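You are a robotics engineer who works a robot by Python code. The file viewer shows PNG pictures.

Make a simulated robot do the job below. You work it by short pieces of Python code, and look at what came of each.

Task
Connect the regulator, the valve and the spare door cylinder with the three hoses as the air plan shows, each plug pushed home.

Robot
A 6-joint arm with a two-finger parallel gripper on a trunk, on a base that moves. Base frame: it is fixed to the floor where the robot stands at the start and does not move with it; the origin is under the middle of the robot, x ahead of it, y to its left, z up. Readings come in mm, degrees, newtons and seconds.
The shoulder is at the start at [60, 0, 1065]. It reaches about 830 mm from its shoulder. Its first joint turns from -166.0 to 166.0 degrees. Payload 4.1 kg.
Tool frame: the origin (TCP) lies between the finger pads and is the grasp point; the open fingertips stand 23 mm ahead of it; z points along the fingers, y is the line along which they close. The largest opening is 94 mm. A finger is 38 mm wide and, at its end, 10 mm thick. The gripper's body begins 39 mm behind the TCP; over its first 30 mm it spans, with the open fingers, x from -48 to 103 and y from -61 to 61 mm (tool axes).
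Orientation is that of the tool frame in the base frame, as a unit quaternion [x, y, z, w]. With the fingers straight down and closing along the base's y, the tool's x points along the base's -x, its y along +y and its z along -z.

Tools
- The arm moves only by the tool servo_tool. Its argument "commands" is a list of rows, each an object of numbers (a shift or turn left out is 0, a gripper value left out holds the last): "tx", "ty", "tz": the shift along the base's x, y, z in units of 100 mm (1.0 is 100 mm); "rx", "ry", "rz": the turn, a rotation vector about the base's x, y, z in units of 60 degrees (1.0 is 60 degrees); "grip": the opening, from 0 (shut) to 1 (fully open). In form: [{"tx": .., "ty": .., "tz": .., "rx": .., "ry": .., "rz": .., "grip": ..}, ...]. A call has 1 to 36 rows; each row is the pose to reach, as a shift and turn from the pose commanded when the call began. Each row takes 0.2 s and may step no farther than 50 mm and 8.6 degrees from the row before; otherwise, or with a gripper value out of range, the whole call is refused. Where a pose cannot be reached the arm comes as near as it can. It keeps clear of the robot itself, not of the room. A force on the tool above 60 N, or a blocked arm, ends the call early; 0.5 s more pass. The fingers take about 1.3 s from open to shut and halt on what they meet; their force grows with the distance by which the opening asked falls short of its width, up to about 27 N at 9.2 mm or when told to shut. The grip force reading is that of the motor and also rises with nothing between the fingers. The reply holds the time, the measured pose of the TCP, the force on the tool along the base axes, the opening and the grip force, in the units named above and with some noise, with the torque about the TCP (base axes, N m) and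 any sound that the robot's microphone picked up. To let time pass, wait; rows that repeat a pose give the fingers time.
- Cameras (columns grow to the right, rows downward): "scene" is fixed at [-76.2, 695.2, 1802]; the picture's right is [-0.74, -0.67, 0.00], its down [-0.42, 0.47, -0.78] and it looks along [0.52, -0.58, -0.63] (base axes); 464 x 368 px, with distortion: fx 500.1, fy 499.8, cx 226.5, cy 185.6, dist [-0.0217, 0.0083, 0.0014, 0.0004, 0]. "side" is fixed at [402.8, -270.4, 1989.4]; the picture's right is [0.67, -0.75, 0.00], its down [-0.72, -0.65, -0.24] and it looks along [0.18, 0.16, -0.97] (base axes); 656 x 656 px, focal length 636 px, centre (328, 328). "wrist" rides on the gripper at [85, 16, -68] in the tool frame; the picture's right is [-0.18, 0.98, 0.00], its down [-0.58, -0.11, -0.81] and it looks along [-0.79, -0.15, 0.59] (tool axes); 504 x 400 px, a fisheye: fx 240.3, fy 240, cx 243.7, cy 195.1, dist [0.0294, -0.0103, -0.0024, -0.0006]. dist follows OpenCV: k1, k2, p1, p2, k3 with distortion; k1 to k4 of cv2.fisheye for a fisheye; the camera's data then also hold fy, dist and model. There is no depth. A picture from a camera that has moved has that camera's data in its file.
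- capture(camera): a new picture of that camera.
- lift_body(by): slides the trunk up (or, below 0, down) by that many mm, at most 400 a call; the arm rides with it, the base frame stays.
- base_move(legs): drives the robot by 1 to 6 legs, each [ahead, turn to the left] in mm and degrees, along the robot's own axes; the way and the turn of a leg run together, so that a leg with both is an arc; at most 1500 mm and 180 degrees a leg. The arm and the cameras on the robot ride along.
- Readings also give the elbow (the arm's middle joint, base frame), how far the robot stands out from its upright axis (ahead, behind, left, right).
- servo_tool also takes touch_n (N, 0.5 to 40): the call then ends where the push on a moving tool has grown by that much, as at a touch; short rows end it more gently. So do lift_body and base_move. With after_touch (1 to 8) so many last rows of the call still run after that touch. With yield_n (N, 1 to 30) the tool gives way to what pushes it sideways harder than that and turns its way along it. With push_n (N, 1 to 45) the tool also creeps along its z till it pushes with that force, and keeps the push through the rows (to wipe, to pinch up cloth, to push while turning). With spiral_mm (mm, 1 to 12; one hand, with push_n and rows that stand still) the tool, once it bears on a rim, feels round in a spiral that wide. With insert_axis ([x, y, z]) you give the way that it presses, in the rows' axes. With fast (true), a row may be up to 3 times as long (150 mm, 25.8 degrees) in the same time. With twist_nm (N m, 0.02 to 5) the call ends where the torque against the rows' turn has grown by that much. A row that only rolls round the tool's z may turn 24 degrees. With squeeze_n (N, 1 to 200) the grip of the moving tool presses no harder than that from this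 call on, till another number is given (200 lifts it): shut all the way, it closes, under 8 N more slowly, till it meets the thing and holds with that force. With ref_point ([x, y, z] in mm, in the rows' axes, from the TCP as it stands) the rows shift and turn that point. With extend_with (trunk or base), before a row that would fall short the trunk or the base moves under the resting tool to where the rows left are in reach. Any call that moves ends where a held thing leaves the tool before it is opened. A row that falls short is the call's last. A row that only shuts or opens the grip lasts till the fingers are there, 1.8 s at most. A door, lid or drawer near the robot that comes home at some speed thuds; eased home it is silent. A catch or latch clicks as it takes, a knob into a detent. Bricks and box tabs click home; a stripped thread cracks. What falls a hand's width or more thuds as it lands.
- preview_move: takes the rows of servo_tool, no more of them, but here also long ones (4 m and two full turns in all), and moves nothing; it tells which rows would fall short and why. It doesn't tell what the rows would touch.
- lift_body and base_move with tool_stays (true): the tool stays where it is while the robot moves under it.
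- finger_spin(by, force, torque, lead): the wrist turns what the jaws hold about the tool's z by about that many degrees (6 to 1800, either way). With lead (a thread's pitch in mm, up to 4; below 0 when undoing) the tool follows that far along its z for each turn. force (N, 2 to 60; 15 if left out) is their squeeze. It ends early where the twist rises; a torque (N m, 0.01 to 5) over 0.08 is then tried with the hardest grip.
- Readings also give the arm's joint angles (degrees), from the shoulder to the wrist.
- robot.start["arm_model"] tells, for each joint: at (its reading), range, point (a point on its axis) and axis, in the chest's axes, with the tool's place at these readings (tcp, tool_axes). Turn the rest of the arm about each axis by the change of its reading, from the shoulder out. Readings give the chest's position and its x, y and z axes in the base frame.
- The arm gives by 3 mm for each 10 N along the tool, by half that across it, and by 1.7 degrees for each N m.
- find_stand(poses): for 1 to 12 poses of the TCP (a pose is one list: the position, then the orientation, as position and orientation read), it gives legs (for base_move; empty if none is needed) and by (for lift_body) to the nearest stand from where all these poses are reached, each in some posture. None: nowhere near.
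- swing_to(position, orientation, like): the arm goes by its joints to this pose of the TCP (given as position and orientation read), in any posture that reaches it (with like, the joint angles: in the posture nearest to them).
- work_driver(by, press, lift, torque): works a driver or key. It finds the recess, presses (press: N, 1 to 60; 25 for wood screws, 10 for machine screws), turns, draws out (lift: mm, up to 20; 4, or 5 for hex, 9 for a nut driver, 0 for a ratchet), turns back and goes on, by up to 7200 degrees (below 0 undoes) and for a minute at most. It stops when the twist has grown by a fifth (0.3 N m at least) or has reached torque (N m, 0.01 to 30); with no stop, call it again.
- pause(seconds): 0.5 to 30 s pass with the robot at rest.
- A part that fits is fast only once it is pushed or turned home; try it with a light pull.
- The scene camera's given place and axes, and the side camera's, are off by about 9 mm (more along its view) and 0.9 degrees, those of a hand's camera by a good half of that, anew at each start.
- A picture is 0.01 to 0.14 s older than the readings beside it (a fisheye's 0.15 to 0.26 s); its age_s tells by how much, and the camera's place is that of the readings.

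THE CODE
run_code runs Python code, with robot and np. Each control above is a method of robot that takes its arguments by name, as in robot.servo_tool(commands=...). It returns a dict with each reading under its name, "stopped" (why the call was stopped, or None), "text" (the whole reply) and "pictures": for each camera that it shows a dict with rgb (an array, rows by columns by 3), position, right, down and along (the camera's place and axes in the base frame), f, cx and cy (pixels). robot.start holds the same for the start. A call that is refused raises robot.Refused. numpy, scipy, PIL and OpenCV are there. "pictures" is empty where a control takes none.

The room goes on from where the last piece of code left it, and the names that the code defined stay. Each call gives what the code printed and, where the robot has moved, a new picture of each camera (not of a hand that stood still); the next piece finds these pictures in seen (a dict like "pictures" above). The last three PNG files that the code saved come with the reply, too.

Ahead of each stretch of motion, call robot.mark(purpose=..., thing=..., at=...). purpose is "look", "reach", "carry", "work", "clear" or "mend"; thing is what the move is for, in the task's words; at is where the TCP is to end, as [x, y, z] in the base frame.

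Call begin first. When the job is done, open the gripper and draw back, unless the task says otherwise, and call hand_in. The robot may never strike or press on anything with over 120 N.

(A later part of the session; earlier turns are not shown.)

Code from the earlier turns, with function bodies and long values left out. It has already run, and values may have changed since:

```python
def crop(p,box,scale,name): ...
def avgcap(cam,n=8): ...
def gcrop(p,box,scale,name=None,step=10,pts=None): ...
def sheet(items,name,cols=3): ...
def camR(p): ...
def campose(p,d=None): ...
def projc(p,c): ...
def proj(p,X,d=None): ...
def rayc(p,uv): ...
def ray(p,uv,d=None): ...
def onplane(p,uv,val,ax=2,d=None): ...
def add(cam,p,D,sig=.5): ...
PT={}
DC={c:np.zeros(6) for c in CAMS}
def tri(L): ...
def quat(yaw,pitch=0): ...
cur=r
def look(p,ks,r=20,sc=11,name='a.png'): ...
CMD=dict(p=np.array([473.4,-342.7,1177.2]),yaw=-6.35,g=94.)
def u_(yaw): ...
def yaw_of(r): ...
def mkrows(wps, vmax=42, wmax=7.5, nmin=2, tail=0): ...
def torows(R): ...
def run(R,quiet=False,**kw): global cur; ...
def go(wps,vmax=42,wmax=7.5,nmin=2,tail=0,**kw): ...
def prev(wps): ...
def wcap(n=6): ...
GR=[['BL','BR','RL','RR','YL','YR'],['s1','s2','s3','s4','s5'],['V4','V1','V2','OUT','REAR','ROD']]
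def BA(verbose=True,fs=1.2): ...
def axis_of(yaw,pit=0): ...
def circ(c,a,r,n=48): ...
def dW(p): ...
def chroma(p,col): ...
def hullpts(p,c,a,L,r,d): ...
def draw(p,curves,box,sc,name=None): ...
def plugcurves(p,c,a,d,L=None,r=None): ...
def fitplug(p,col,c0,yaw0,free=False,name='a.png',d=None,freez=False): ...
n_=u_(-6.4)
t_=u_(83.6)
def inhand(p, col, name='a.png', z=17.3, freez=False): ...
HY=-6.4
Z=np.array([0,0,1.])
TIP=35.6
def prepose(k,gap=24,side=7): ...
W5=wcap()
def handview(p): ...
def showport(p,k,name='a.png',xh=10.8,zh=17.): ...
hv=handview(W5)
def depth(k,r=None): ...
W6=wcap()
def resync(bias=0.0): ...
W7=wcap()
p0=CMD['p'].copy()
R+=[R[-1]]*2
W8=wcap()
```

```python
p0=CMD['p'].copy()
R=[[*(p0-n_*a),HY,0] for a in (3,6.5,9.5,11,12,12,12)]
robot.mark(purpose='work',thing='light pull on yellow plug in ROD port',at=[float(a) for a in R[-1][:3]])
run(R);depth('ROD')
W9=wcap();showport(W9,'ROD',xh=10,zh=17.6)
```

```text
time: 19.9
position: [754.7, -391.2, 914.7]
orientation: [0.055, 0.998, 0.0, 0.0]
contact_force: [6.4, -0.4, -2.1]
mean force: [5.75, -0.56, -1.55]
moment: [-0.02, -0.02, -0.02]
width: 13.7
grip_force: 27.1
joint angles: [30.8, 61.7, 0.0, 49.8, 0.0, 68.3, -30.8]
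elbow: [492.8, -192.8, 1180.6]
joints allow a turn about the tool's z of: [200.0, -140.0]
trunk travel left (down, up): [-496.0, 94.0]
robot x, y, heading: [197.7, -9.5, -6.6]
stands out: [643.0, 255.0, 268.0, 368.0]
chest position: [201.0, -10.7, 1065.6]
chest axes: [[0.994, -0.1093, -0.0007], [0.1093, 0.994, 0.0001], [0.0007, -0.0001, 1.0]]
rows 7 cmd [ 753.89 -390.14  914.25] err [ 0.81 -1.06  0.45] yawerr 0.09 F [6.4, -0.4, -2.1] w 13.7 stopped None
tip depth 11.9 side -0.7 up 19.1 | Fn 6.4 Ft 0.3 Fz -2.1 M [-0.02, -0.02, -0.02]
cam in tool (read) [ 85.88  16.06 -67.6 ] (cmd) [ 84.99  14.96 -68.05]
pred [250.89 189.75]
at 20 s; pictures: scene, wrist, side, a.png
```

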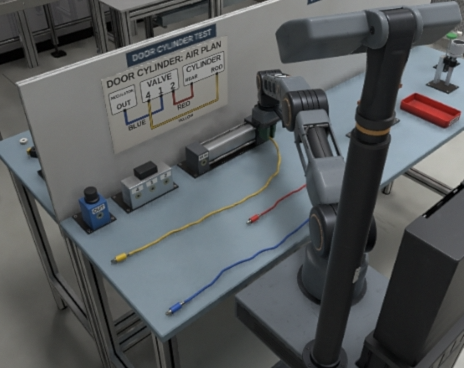

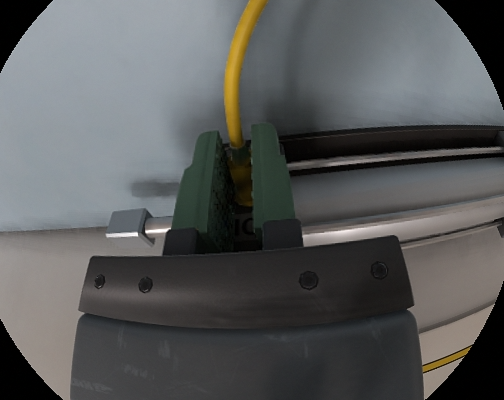

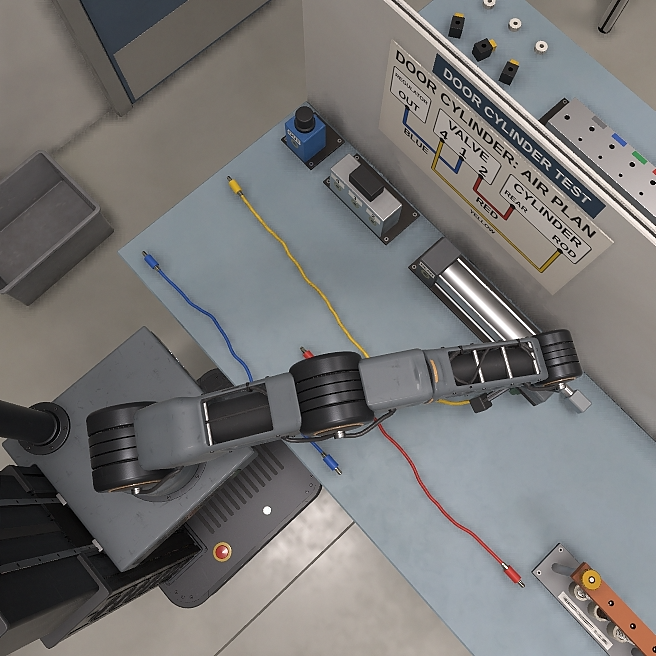

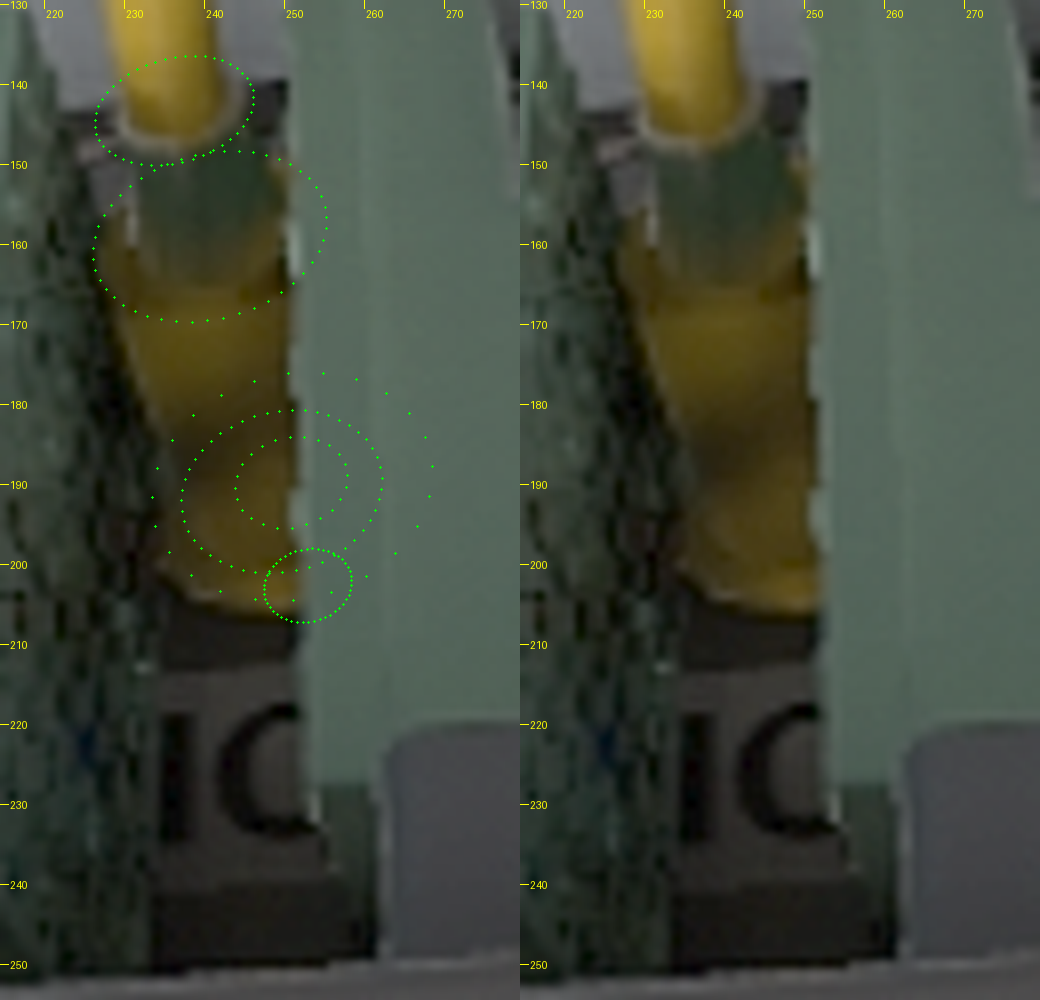

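```python
ZP=858.6
def findside(col,uv,yaw0,name='c.png'):
    p=avgcap('side',6);c0=onplane(p,uv,ZP,d=DC['side'])
    c,yw,_,_=fitplug(p,col,c0,yaw0,name=name,d=DC['side']);return c,yw
c,yw=findside('Y',(235,186),78)
assert abs(c[0]-712)<15 and abs(yw-78)<12
def release(thing,w=32):
    p0=CMD['p'].copy()
    robot.mark(purpose='clear',thing=thing,at=(p0-n_*18+Z*45).tolist())
    run([[*p0,HY,w]],quiet=True)
    return [(p0-n_*6+Z*20,HY,w),(p0-n_*22+Z*52,HY,w)]
out=release('yellow hose plug in ROD port')
Wr=wcap();gcrop(Wr,(170,110,330,260),6,'b.png')
hov=c-u_(yw)*11;hov[2]=915
robot.mark(purpose='reach',thing='yellow hose second plug',at=[hov[0],hov[1],876])
go(out+[(np.array([700,-60,990]),35,36),(hov+[0,-12,35],yw-3,36),(hov,yw,36)])
Wh=wcap();c,yw,_,_=fitplug(Wh,'Y',c,yw)
```

```text
plug [713.05 247.67 858.6 ] yaw 76.8 L 25.6 r 7.05 medres 0.16
rows 1 cmd [ 753.89 -390.14  914.25] err [ 1.01 -1.06  0.55] yawerr -0.02 F [0.0, -0.1, -0.2] w 31.6 stopped None
cam in tool (read) [ 85.91  17.31 -66.43] (cmd) [ 84.65  16.41 -67.15]
time: 25.8
position: [709.7, 238.5, 914.7]
orientation: [-0.62, 0.785, -0.001, -0.001]
contact_force: [0.0, 0.9, -0.1]
moment: [-0.02, 0.02, -0.02]
width: 34.5
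grip_force: 0.1
joint angles: [-35.9, 41.2, 0.0, 88.0, -0.1, 50.9, -47.0]
elbow: [462.4, 94.3, 1276.4]
joints allow a turn about the tool's z of: [220.0, -120.0]
trunk travel left (down, up): [-495.0, 95.0]
robot x, y, heading: [197.6, -9.5, -6.6]
stands out: [535.0, 255.0, 358.0, 268.0]
chest position: [200.3, -10.0, 1065.7]
chest axes: [[0.9939, -0.1103, 0.0001], [0.1103, 0.9939, -0.0001], [0.0, 0.0002, 1.0]]
rows 19 cmd [710.53 236.96 915.  ] err [-0.83  1.54 -0.3 ] yawerr -0.17 F [0.0, 0.9, -0.1] w 34.5 stopped None
cam in tool (read) [ 86.32  17.6  -68.86] (cmd) [ 84.76  19.04 -68.8 ]
plug [711.57 246.39 858.6 ] yaw 76.5 L 25.6 r 7.05 medres 0.22
at 26 s; pictures: scene, wrist, side, c.png, b.png, a.png
```

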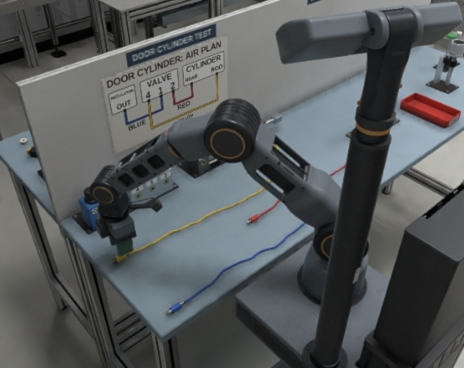

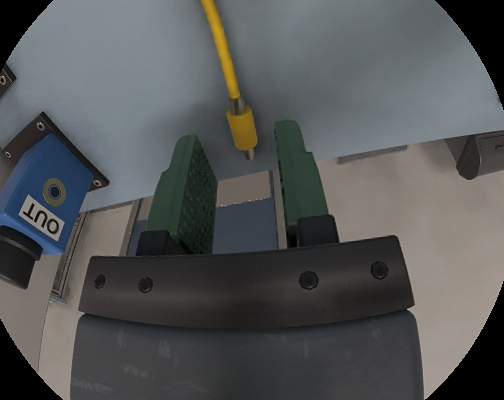

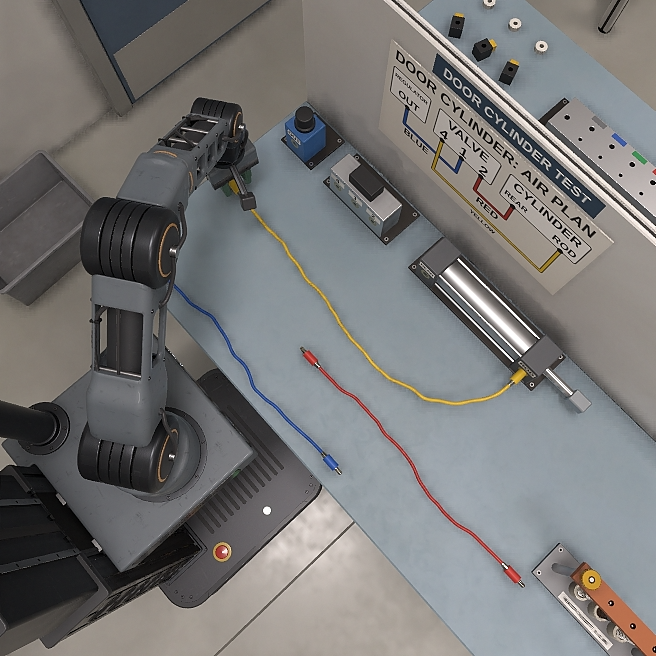

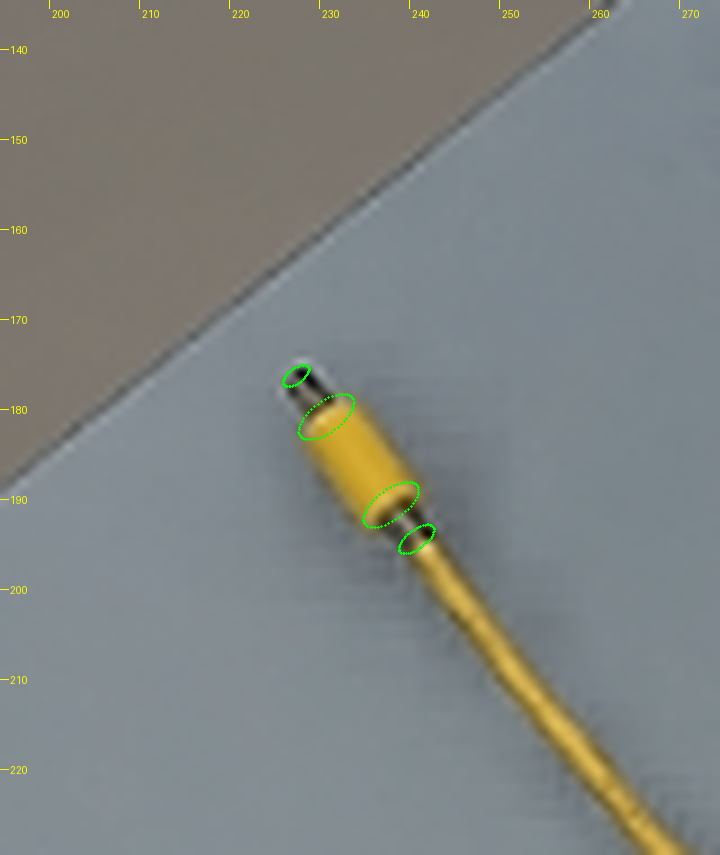

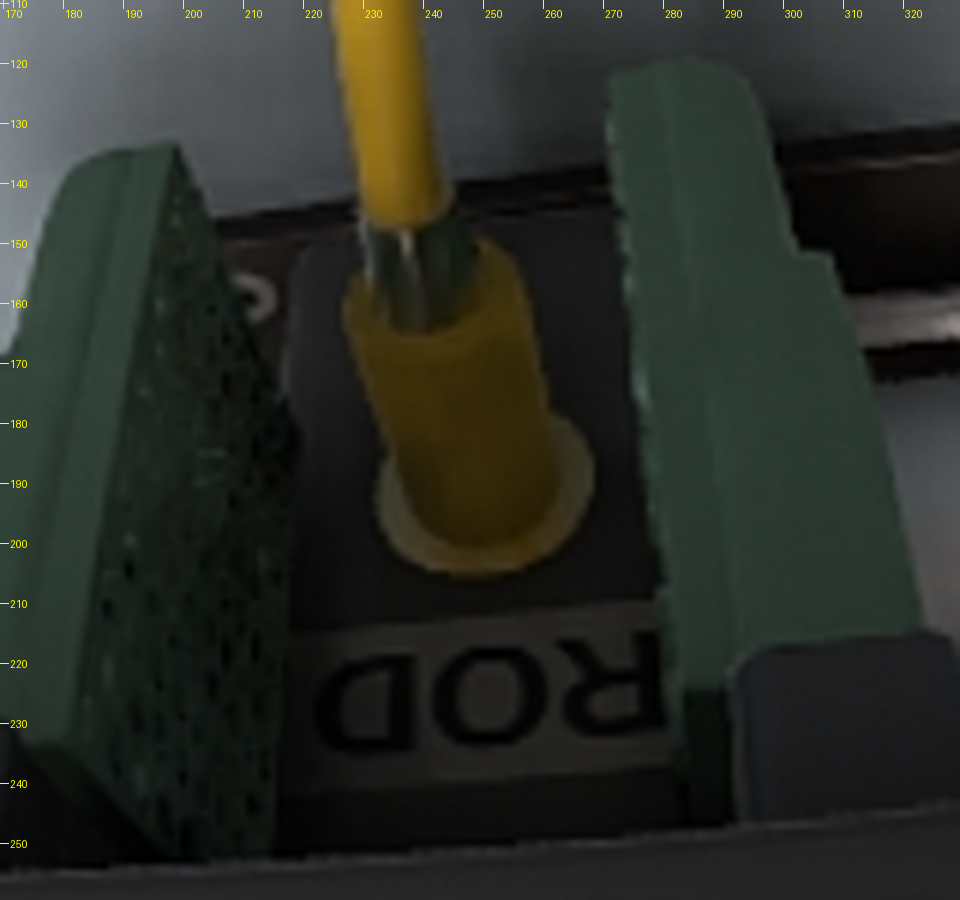

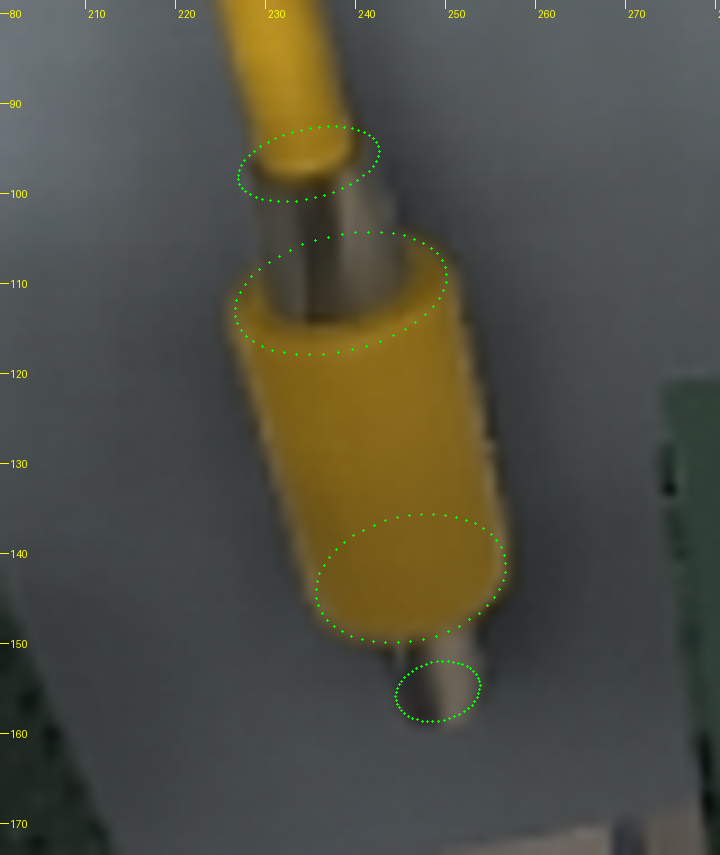

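```python
def plug_in_hand(p,col,name='a.png',x0=11,y0=0,yaw0=0):
    ch,yh,_,_=fitplug(handview(p),col,np.array([x0,y0,-17.6-(CMD['p'][2]-875.7)]),yaw0,name=name,d=DC['wrist'])
    return ch,yh
def grasp(ch,yh,thing):
    y0=CMD['yaw'];c=CMD['p']+u_(y0)*ch[0]+u_(y0+90)*(ch[1]+.2);yw=y0+yh
    g=c-u_(yw)*10.5;g[2]=875.7;h=CMD['p'][2]-g[2]
    robot.mark(purpose='reach',thing=thing,at=g.tolist())
    R=mkrows([(g+Z*h*.4,yw,32),(g,yw,28)],vmax=14)
    run(np.vstack([R,[*g,yw,0]]),quiet=True)
ch,yh=plug_in_hand(Wh,'Y')
WY=Wh
look(WY,['OUT','s1','s2'],r=20,name='b.png')
grasp(ch,yh,'yellow hose second plug')
Wg=wcap();showport(Wg,'V4',xh=10,zh=17.6)
```

```text
plug [  8.9   -1.63 -56.9 ] yaw -0.0 L 25.6 r 7.05 medres 0.23
OUT [ 51.86 192.77] box (31, 172)
s1 [ 38.14 127.25] box (18, 107)
s2 [-0.03 80.93] box (-20, 60)
rows 6 cmd [711.55 235.08 875.7 ] err [-0.05  0.22  0.2 ] yawerr -0.16 F [0.3, -0.8, 1.0] w 13.7 stopped None
cam in tool (read) [ 85.53  15.91 -66.65] (cmd) [ 85.38  16.34 -66.7 ]
pred [-91.41 124.16]
at 28 s; pictures: scene, wrist, side, b.png, a.png
```

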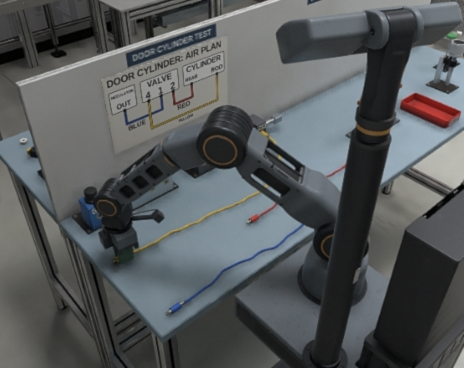

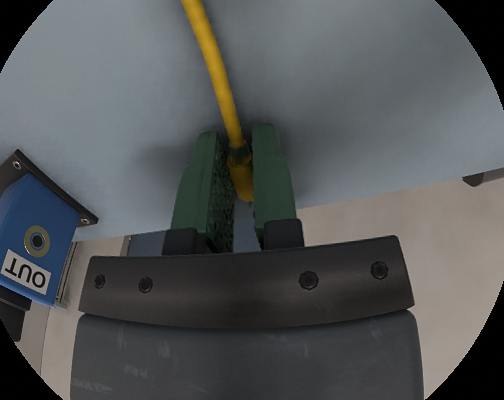

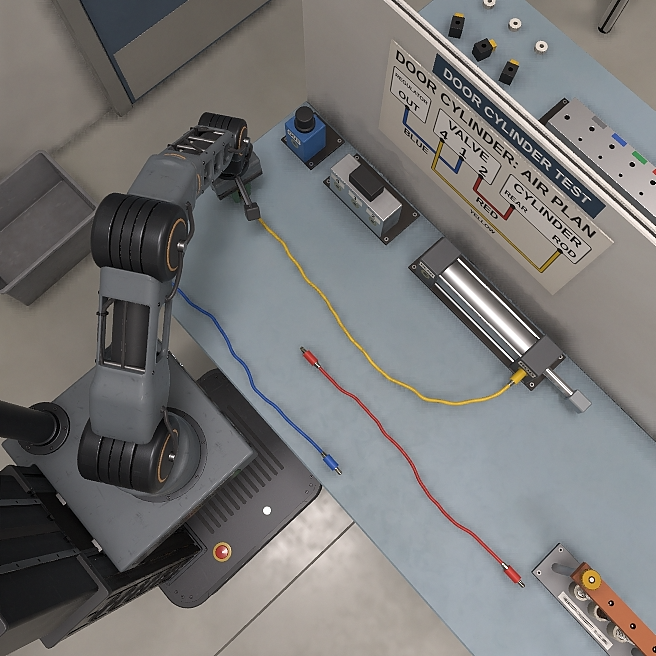

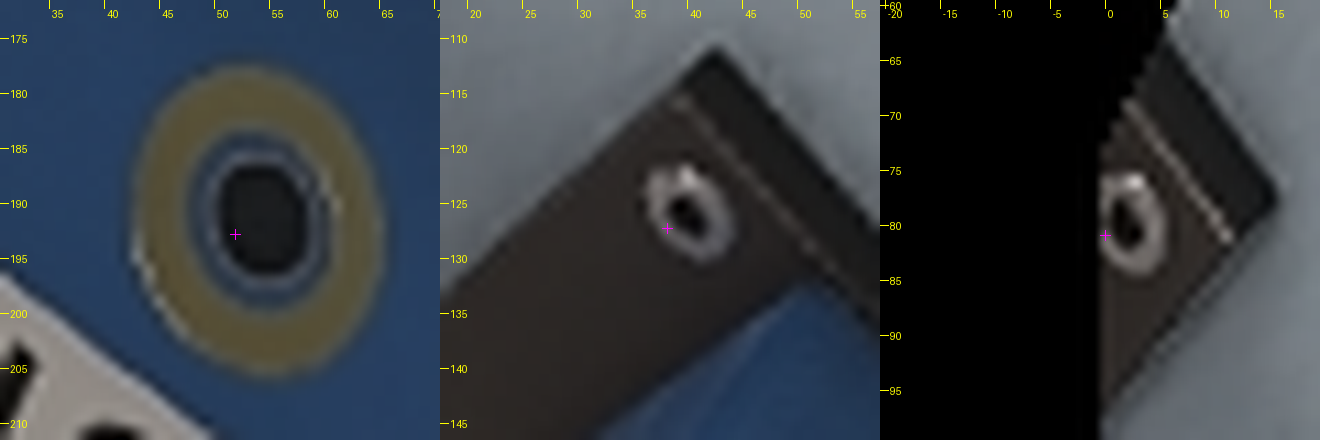

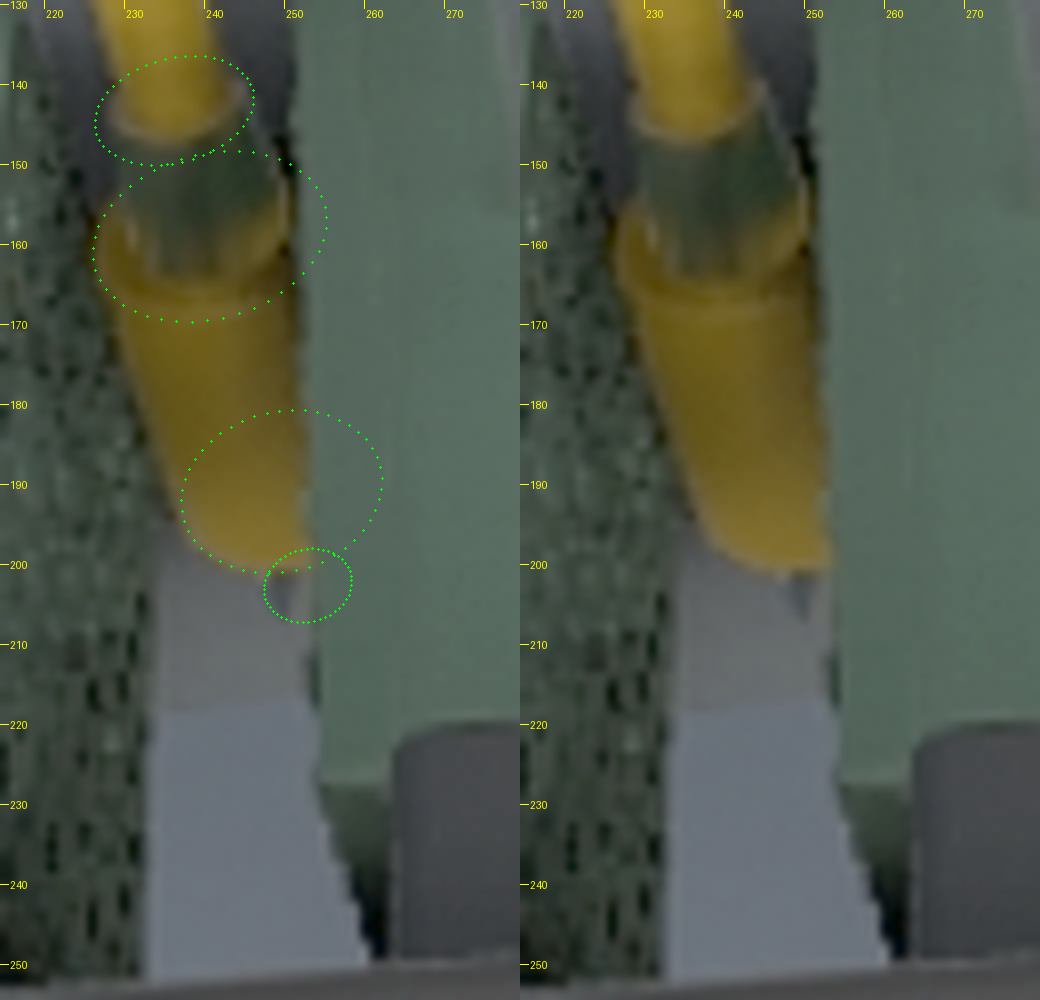

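```python
add('wrist',WY,dict(OUT=(54.2,191.5),s1=(40.1,126),s2=(2.2,79.7)),sig=.7)
DH=DC['wrist'].copy();PT0={k:v.copy() for k,v in PT.items()}
BA(verbose=False);DB=DC['wrist'].copy();DC['wrist']=DH
print(DB,DH)
for k in GR[2]: print(k,PT[k],PT[k]-PT0[k],round(PT[k]@n_,1),round(PT[k]@t_,1))
ZI=913.9
def prepose(k,gap=24,side=7):
    p=PT[k]-n_*(TIP+gap)+t_*side;p[2]=ZI;return p
pp=prepose('V4');p0=CMD['p'].copy();y0=CMD['yaw']
wps=[(p0+[0,-12,28],y0-5,0),(pp-n_*30+t_*25+Z*5,12,0),(pp,HY,0)]
prev(wps)
robot.mark(purpose='carry',thing='yellow hose plug to valve port 4',at=pp.tolist())
go(wps,vmax=30,wmax=7,quiet=True)
Wp=wcap();showport(Wp,'V4',xh=10,zh=17.6)
```

```text
[ 1.22 -2.01  5.   -0.07 -0.14 -0.08] [ 1.22 -2.17  5.4  -0.13 -0.14 -0.  ]
V4 [831.26  84.66 894.9 ] [-0.69  0.49 -0.76] 816.6 176.8
V1 [826.3   37.75 894.92] [-0.62  0.46 -0.76] 816.9 129.6
V2 [820.92  -9.88 894.92] [-0.55  0.43 -0.76] 816.9 81.7
OUT [844.36 206.93 894.88] [-0.98  0.67 -0.79] 816.0 299.8
REAR [ 804.98 -149.67  894.9 ] [-0.35  0.29 -0.76] 816.6 -59.0
ROD [ 778.44 -393.3   894.91] [ 0.1  -0.12 -0.74] 817.4 -304.1
every row is in reach
rows 14 cmd [772.82  98.26 913.9 ] err [-2.12 -0.16 -0.4 ] yawerr 0.09 F [-0.4, 0.5, -0.1] w 13.7 stopped None
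cam in tool (read) [ 85.97  15.52 -68.67] (cmd) [ 87.95  15.13 -68.4 ]
pred [250.66 222.94]
at 31 s; pictures: scene, wrist, side, a.png
```

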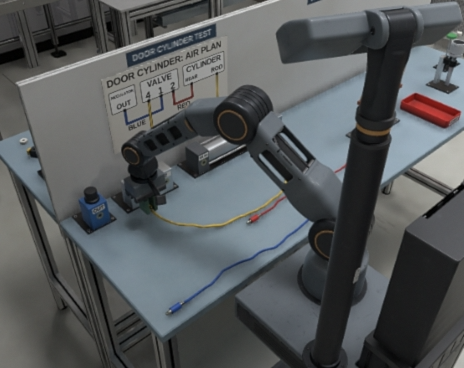

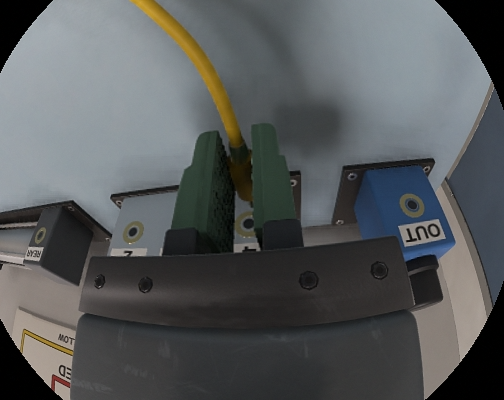

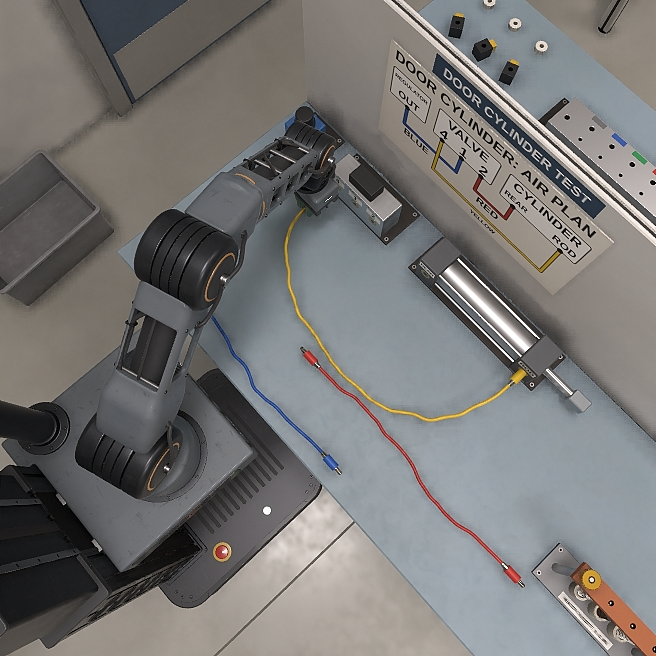

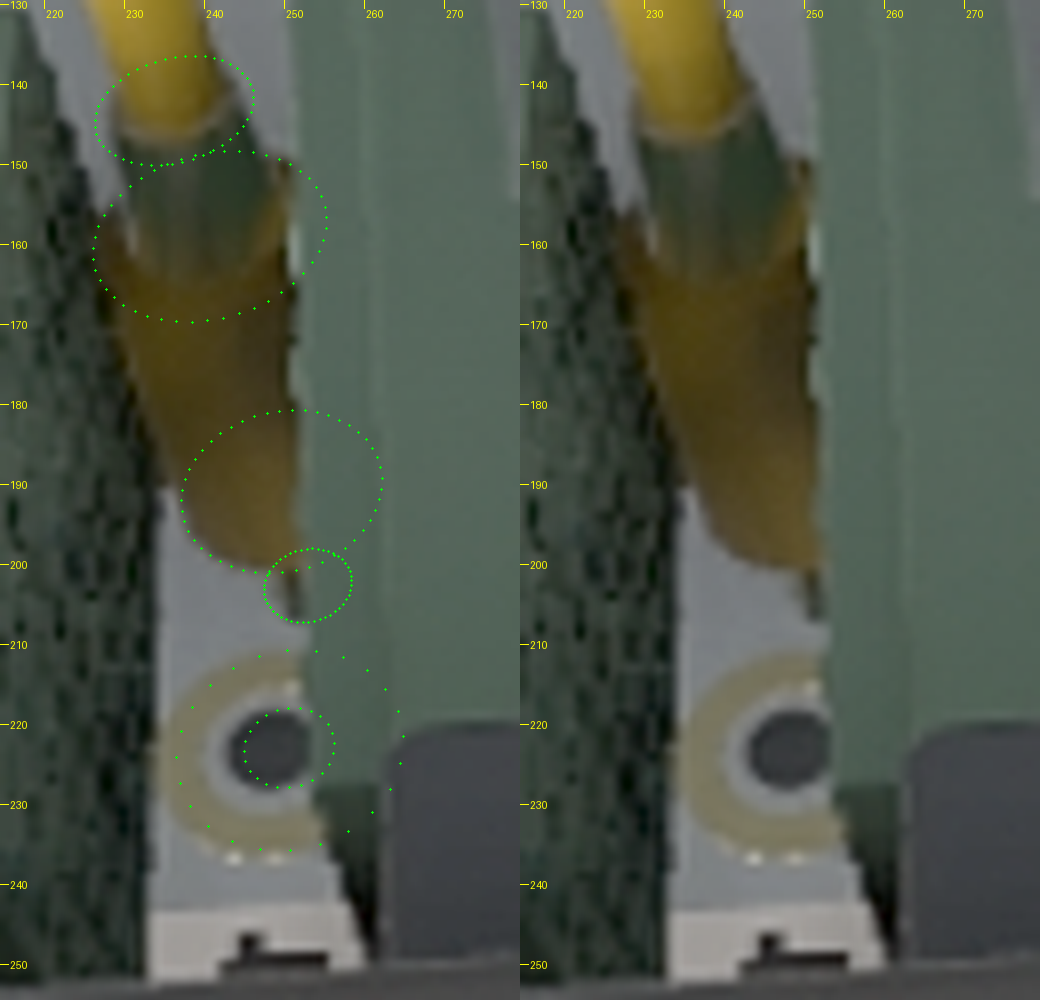

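```python
def insert(k,uv,thing,dz=0.,total=46.5):
    ph=onplane(handview(Wp),uv,61,0,DC['wrist']);b=ph[1]+.05;print('port in hand',ph)
    p0=CMD['p'].copy()
    seq=[(4,.3),(8,.65),(12.5,.9),(17,1),(21,1),(24,1)]+[(a,1) for a in np.linspace(26,total,14)]+[(total,1)]
    R=[[*(p0+n_*a+t_*b*f+Z*dz*f),HY,0] for a,f in seq]
    robot.mark(purpose='work',thing=thing,at=(p0+n_*37+t_*b).tolist())
    r=run(R,touch_n=28,quiet=True);depth(k);print([l for l in r['text'].split('\n') if 'heard' in l])
    return r
def tug(k,thing):
    F=-np.array(cur['contact_force'])@n_;d=F/2.65+2.4;p0=CMD['p'].copy()
    R=[[*(p0-n_*d*a),HY,0] for a in (.25,.55,.8,.93,1,1)]
    robot.mark(purpose='work',thing='light pull on '+thing,at=[float(a) for a in R[-1][:3]])
    r=run(R,quiet=True);depth(k);print([l for l in r['text'].split('\n') if 'heard' in l])
WV4=Wp
look(WV4,['OUT','V2','REAR'],r=20,name='b.png')
r=insert('V4',(248.3,223.7),'yellow hose plug into valve port 4',dz=.3)
if 'snap' in r['text'] and not r['stopped']: tug('V4','yellow plug in valve port 4')
Wq=wcap();showport(Wq,'V4',xh=10,zh=17.6)
```

```text
OUT [415.25 203.17] box (395, 183)
V2 [134.66 231.67] box (114, 211)
REAR [ 40.02 235.08] box (20, 215)
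port in hand [ 61.    -7.35 -18.49]
rows 21 cmd [818.21  85.82 914.2 ] err [-7.41 -0.52 -1.8 ] yawerr 0.09 F [-23.0, -1.9, -1.0] w 13.7 stopped None
tip depth 15.2 side -1.6 up 17.5 | Fn -22.6 Ft -4.5 Fz -1.0 M [0.0, 0.26, -0.04]
['heard: snap']
rows 6 cmd [807.33  87.04 914.2 ] err [ 1.57 -1.84 -1.8 ] yawerr 0.09 F [8.8, -1.5, -6.4] w 13.7 stopped None
tip depth 13.3 side -2.0 up 17.5 | Fn 8.9 Ft -0.5 Fz -6.4 M [0.0, 0.02, 0.0]
[]
cam in tool (read) [ 86.83  17.19 -67.89] (cmd) [ 85.11  15.67 -66.  ]
pred [250.68 191.56]
at 36 s; pictures: scene, wrist, side, b.png, a.png
```

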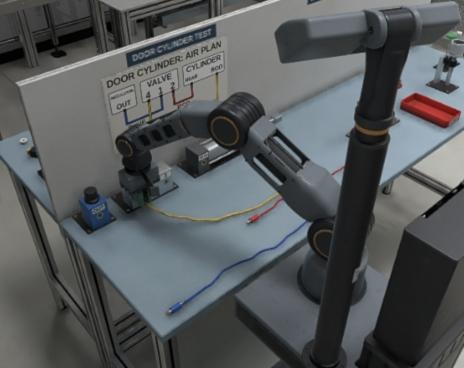

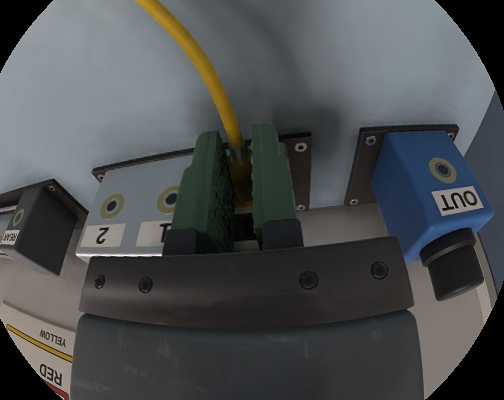

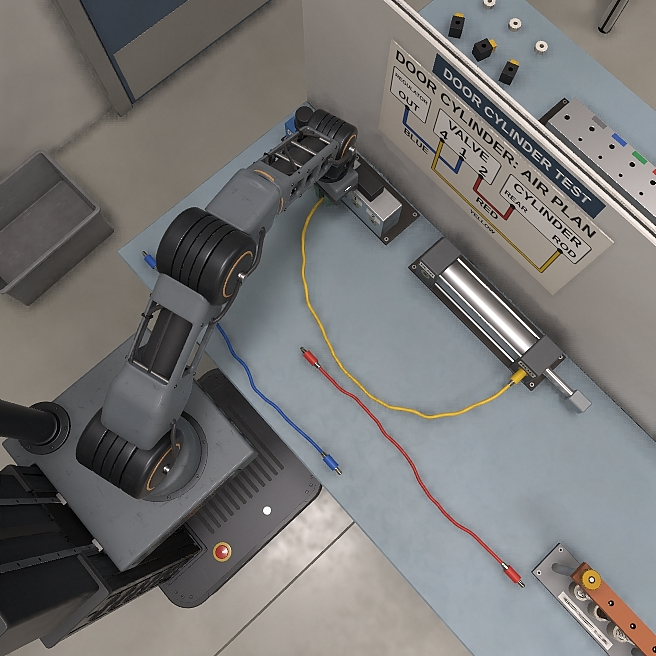

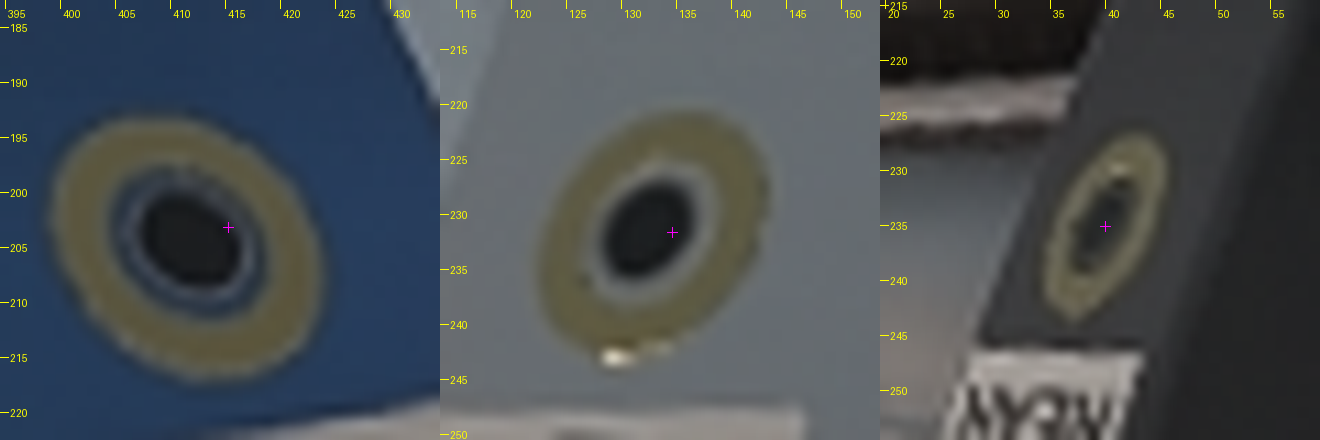

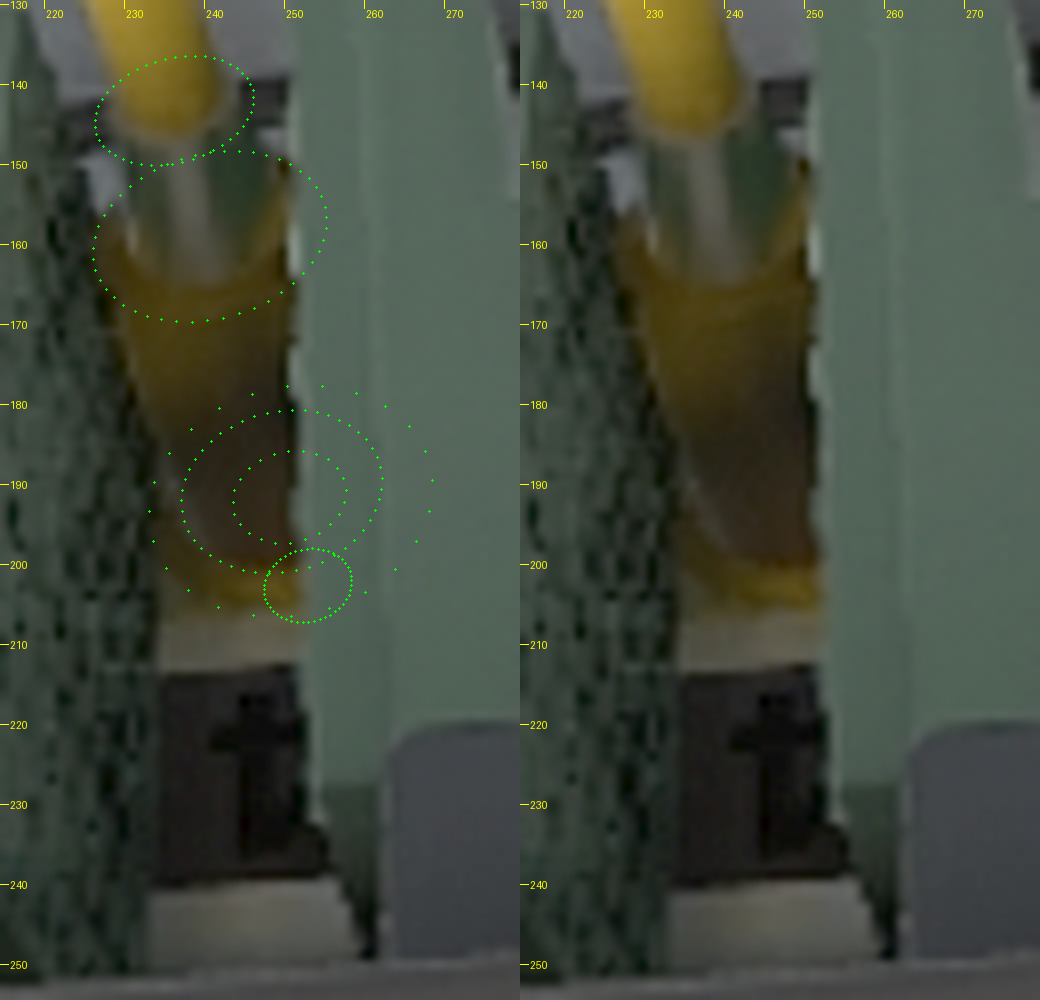

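```python
add('wrist',WV4,dict(V4=(248.3,223.7),OUT=(411.7,204.8),V2=(132.6,231.6),REAR=(39.7,234.8)),sig=.6)
def reBA():
    PT0={k:v.copy() for k,v in PT.items()}
    BA(verbose=False);DB=DC['wrist'].copy();DC['wrist']=DH;print(DB,DH)
    for k in GR[2]: print(k,PT[k],PT[k]-PT0[k],round(PT[k]@n_,1),round(PT[k]@t_,1))
reBA()
c,yw=findside('R',(310,357.6),83)
assert abs(c[0]-555)<15 and abs(yw-83)<12
hov=c-u_(yw)*10.5;hov[2]=915
mid=[(np.array([660,-10,985]),42,32),(hov+[6,4,35],yw-4,32),(hov,yw,32)]
prev(mid)
out=release('yellow hose plug in valve port 4')
Wr=wcap();gcrop(Wr,(170,110,330,260),6,'b.png')
robot.mark(purpose='reach',thing='red hose plug',at=[hov[0],hov[1],876])
go(out+mid,quiet=True)
Wh=wcap();ch,yh=plug_in_hand(Wh,'R')
```

```text
[ 1.38 -1.98  4.21 -0.12 -0.2  -0.08] [ 1.22 -2.17  5.4  -0.13 -0.14 -0.  ]
V4 [830.98  83.87 895.63] [-0.28 -0.78  0.73] 816.5 176.0
V1 [825.91  36.95 895.64] [-0.39 -0.8   0.72] 816.6 128.8
V2 [820.13 -10.89 895.67] [-0.79 -1.02  0.74] 816.2 80.6
OUT [844.32 205.62 895.6 ] [-0.04 -1.31  0.71] 816.1 298.5
REAR [ 804.51 -150.2   895.61] [-0.48 -0.53  0.71] 816.2 -59.6
ROD [ 777.97 -393.43  895.62] [-0.48 -0.13  0.71] 817.0 -304.3
plug [554.87 -91.35 858.6 ] yaw 84.4 L 25.6 r 7.05 medres 0.09
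every row is in reach
rows 1 cmd [807.33  87.04 914.2 ] err [ 1.37 -0.54 -1.1 ] yawerr 0.09 F [-0.6, -0.3, -0.3] w 31.8 stopped None
cam in tool (read) [ 86.39  16.83 -68.69] (cmd) [ 85.01  16.59 -67.5 ]
rows 16 cmd [ 553.85 -101.8   915.  ] err [-2.65  1.    1.5 ] yawerr 0.03 F [-0.9, -0.1, 1.0] w 31.8 stopped None
cam in tool (read) [ 84.58  15.04 -67.75] (cmd) [ 83.86  17.92 -69.2 ]
plug [  8.41  -2.63 -56.9 ] yaw -0.3 L 25.6 r 7.05 medres 0.18
at 42 s; pictures: scene, wrist, side, c.png, b.png, a.png
```

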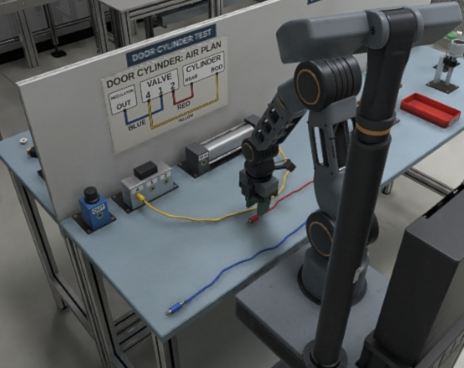

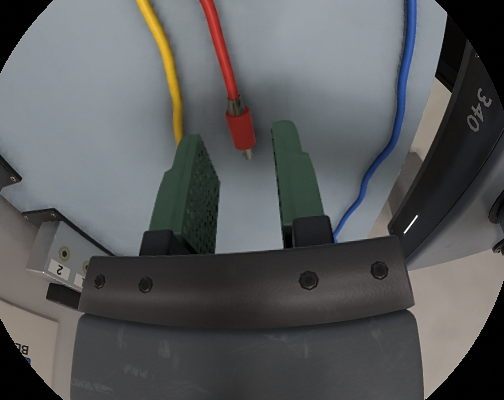

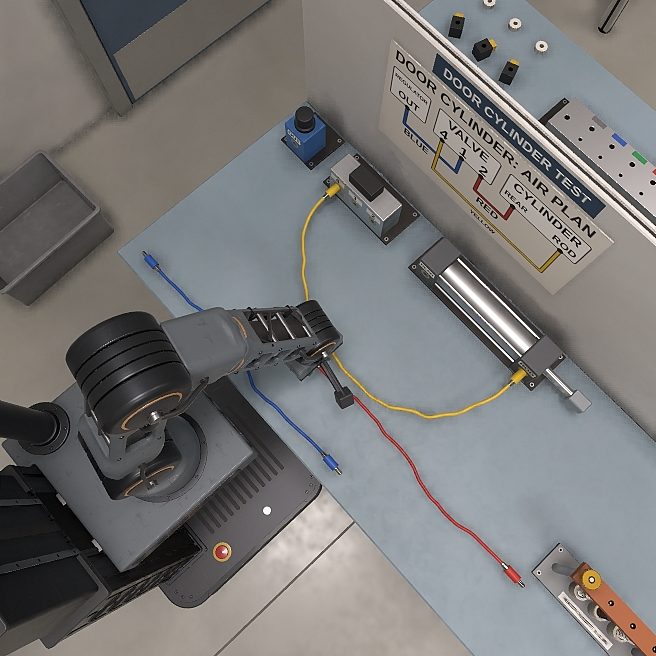

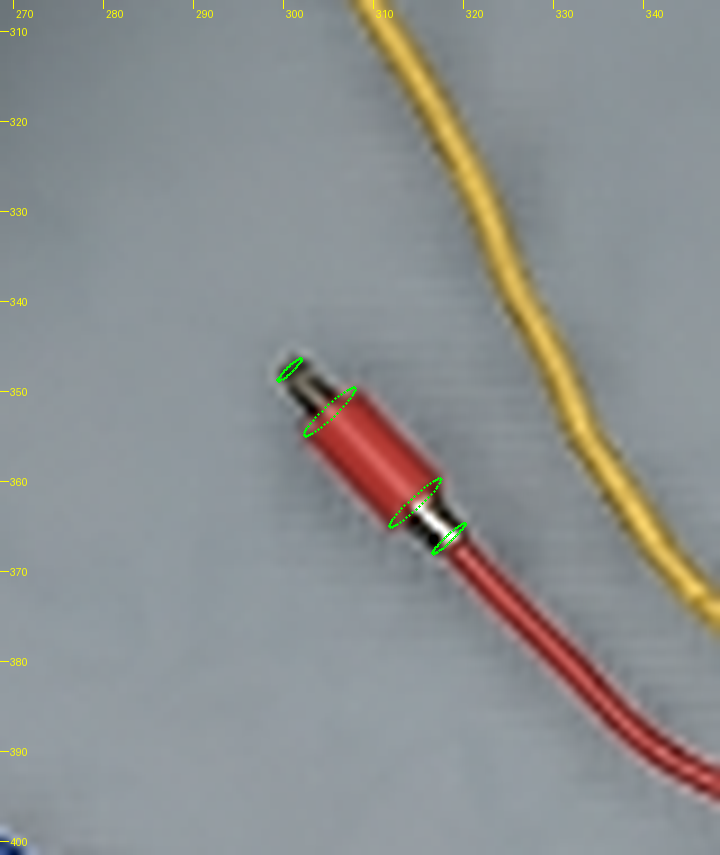

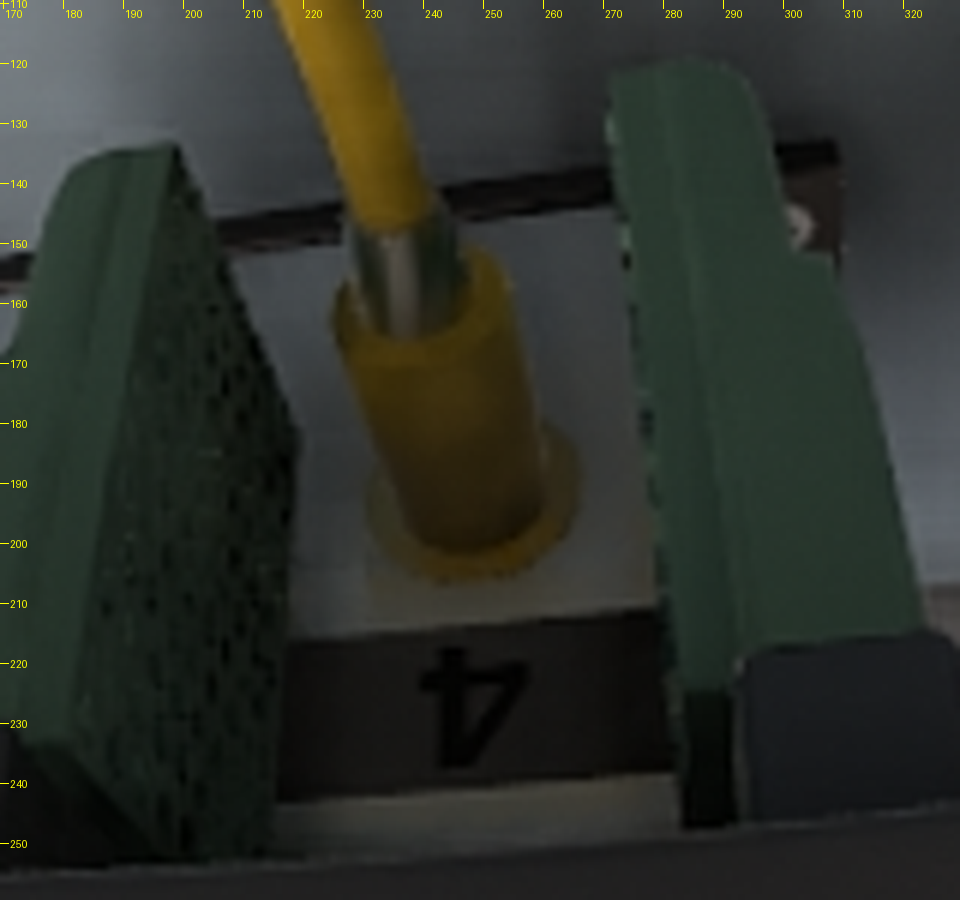

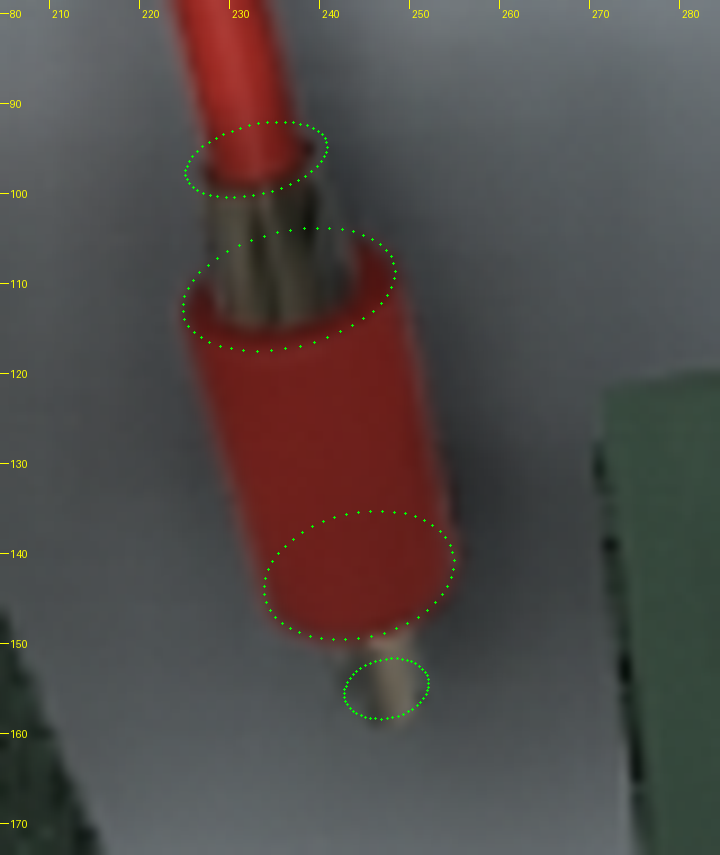

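```python
def grasp(ch,yh,thing,z=875.7):
    y0=CMD['yaw'];c=CMD['p']+u_(y0)*ch[0]+u_(y0+90)*(ch[1]+.2);yw=y0+yh
    g=c-u_(yw)*10.3;g[2]=z;h=CMD['p'][2]-g[2]
    robot.mark(purpose='reach',thing=thing,at=g.tolist())
    R=mkrows([(g+Z*h*.4,yw,28),(g,yw,28)],vmax=14)
    run(np.vstack([R,[*g,yw,0]]),quiet=True)
grasp(ch,yh,'red hose plug',z=874.8)
Wg=wcap();showport(Wg,'V2',xh=10,zh=17.6)
```

```text
rows 6 cmd [ 556.03 -103.91  874.8 ] err [-0.63  1.81 -0.8 ] yawerr 0.3 F [0.8, -0.3, -0.9] w 13.7 stopped None
cam in tool (read) [ 85.85  17.73 -69.67] (cmd) [ 84.12  18.39 -68.9 ]
pred [ 57.08 284.17]
at 44 s; pictures: scene, wrist, side, a.png
```

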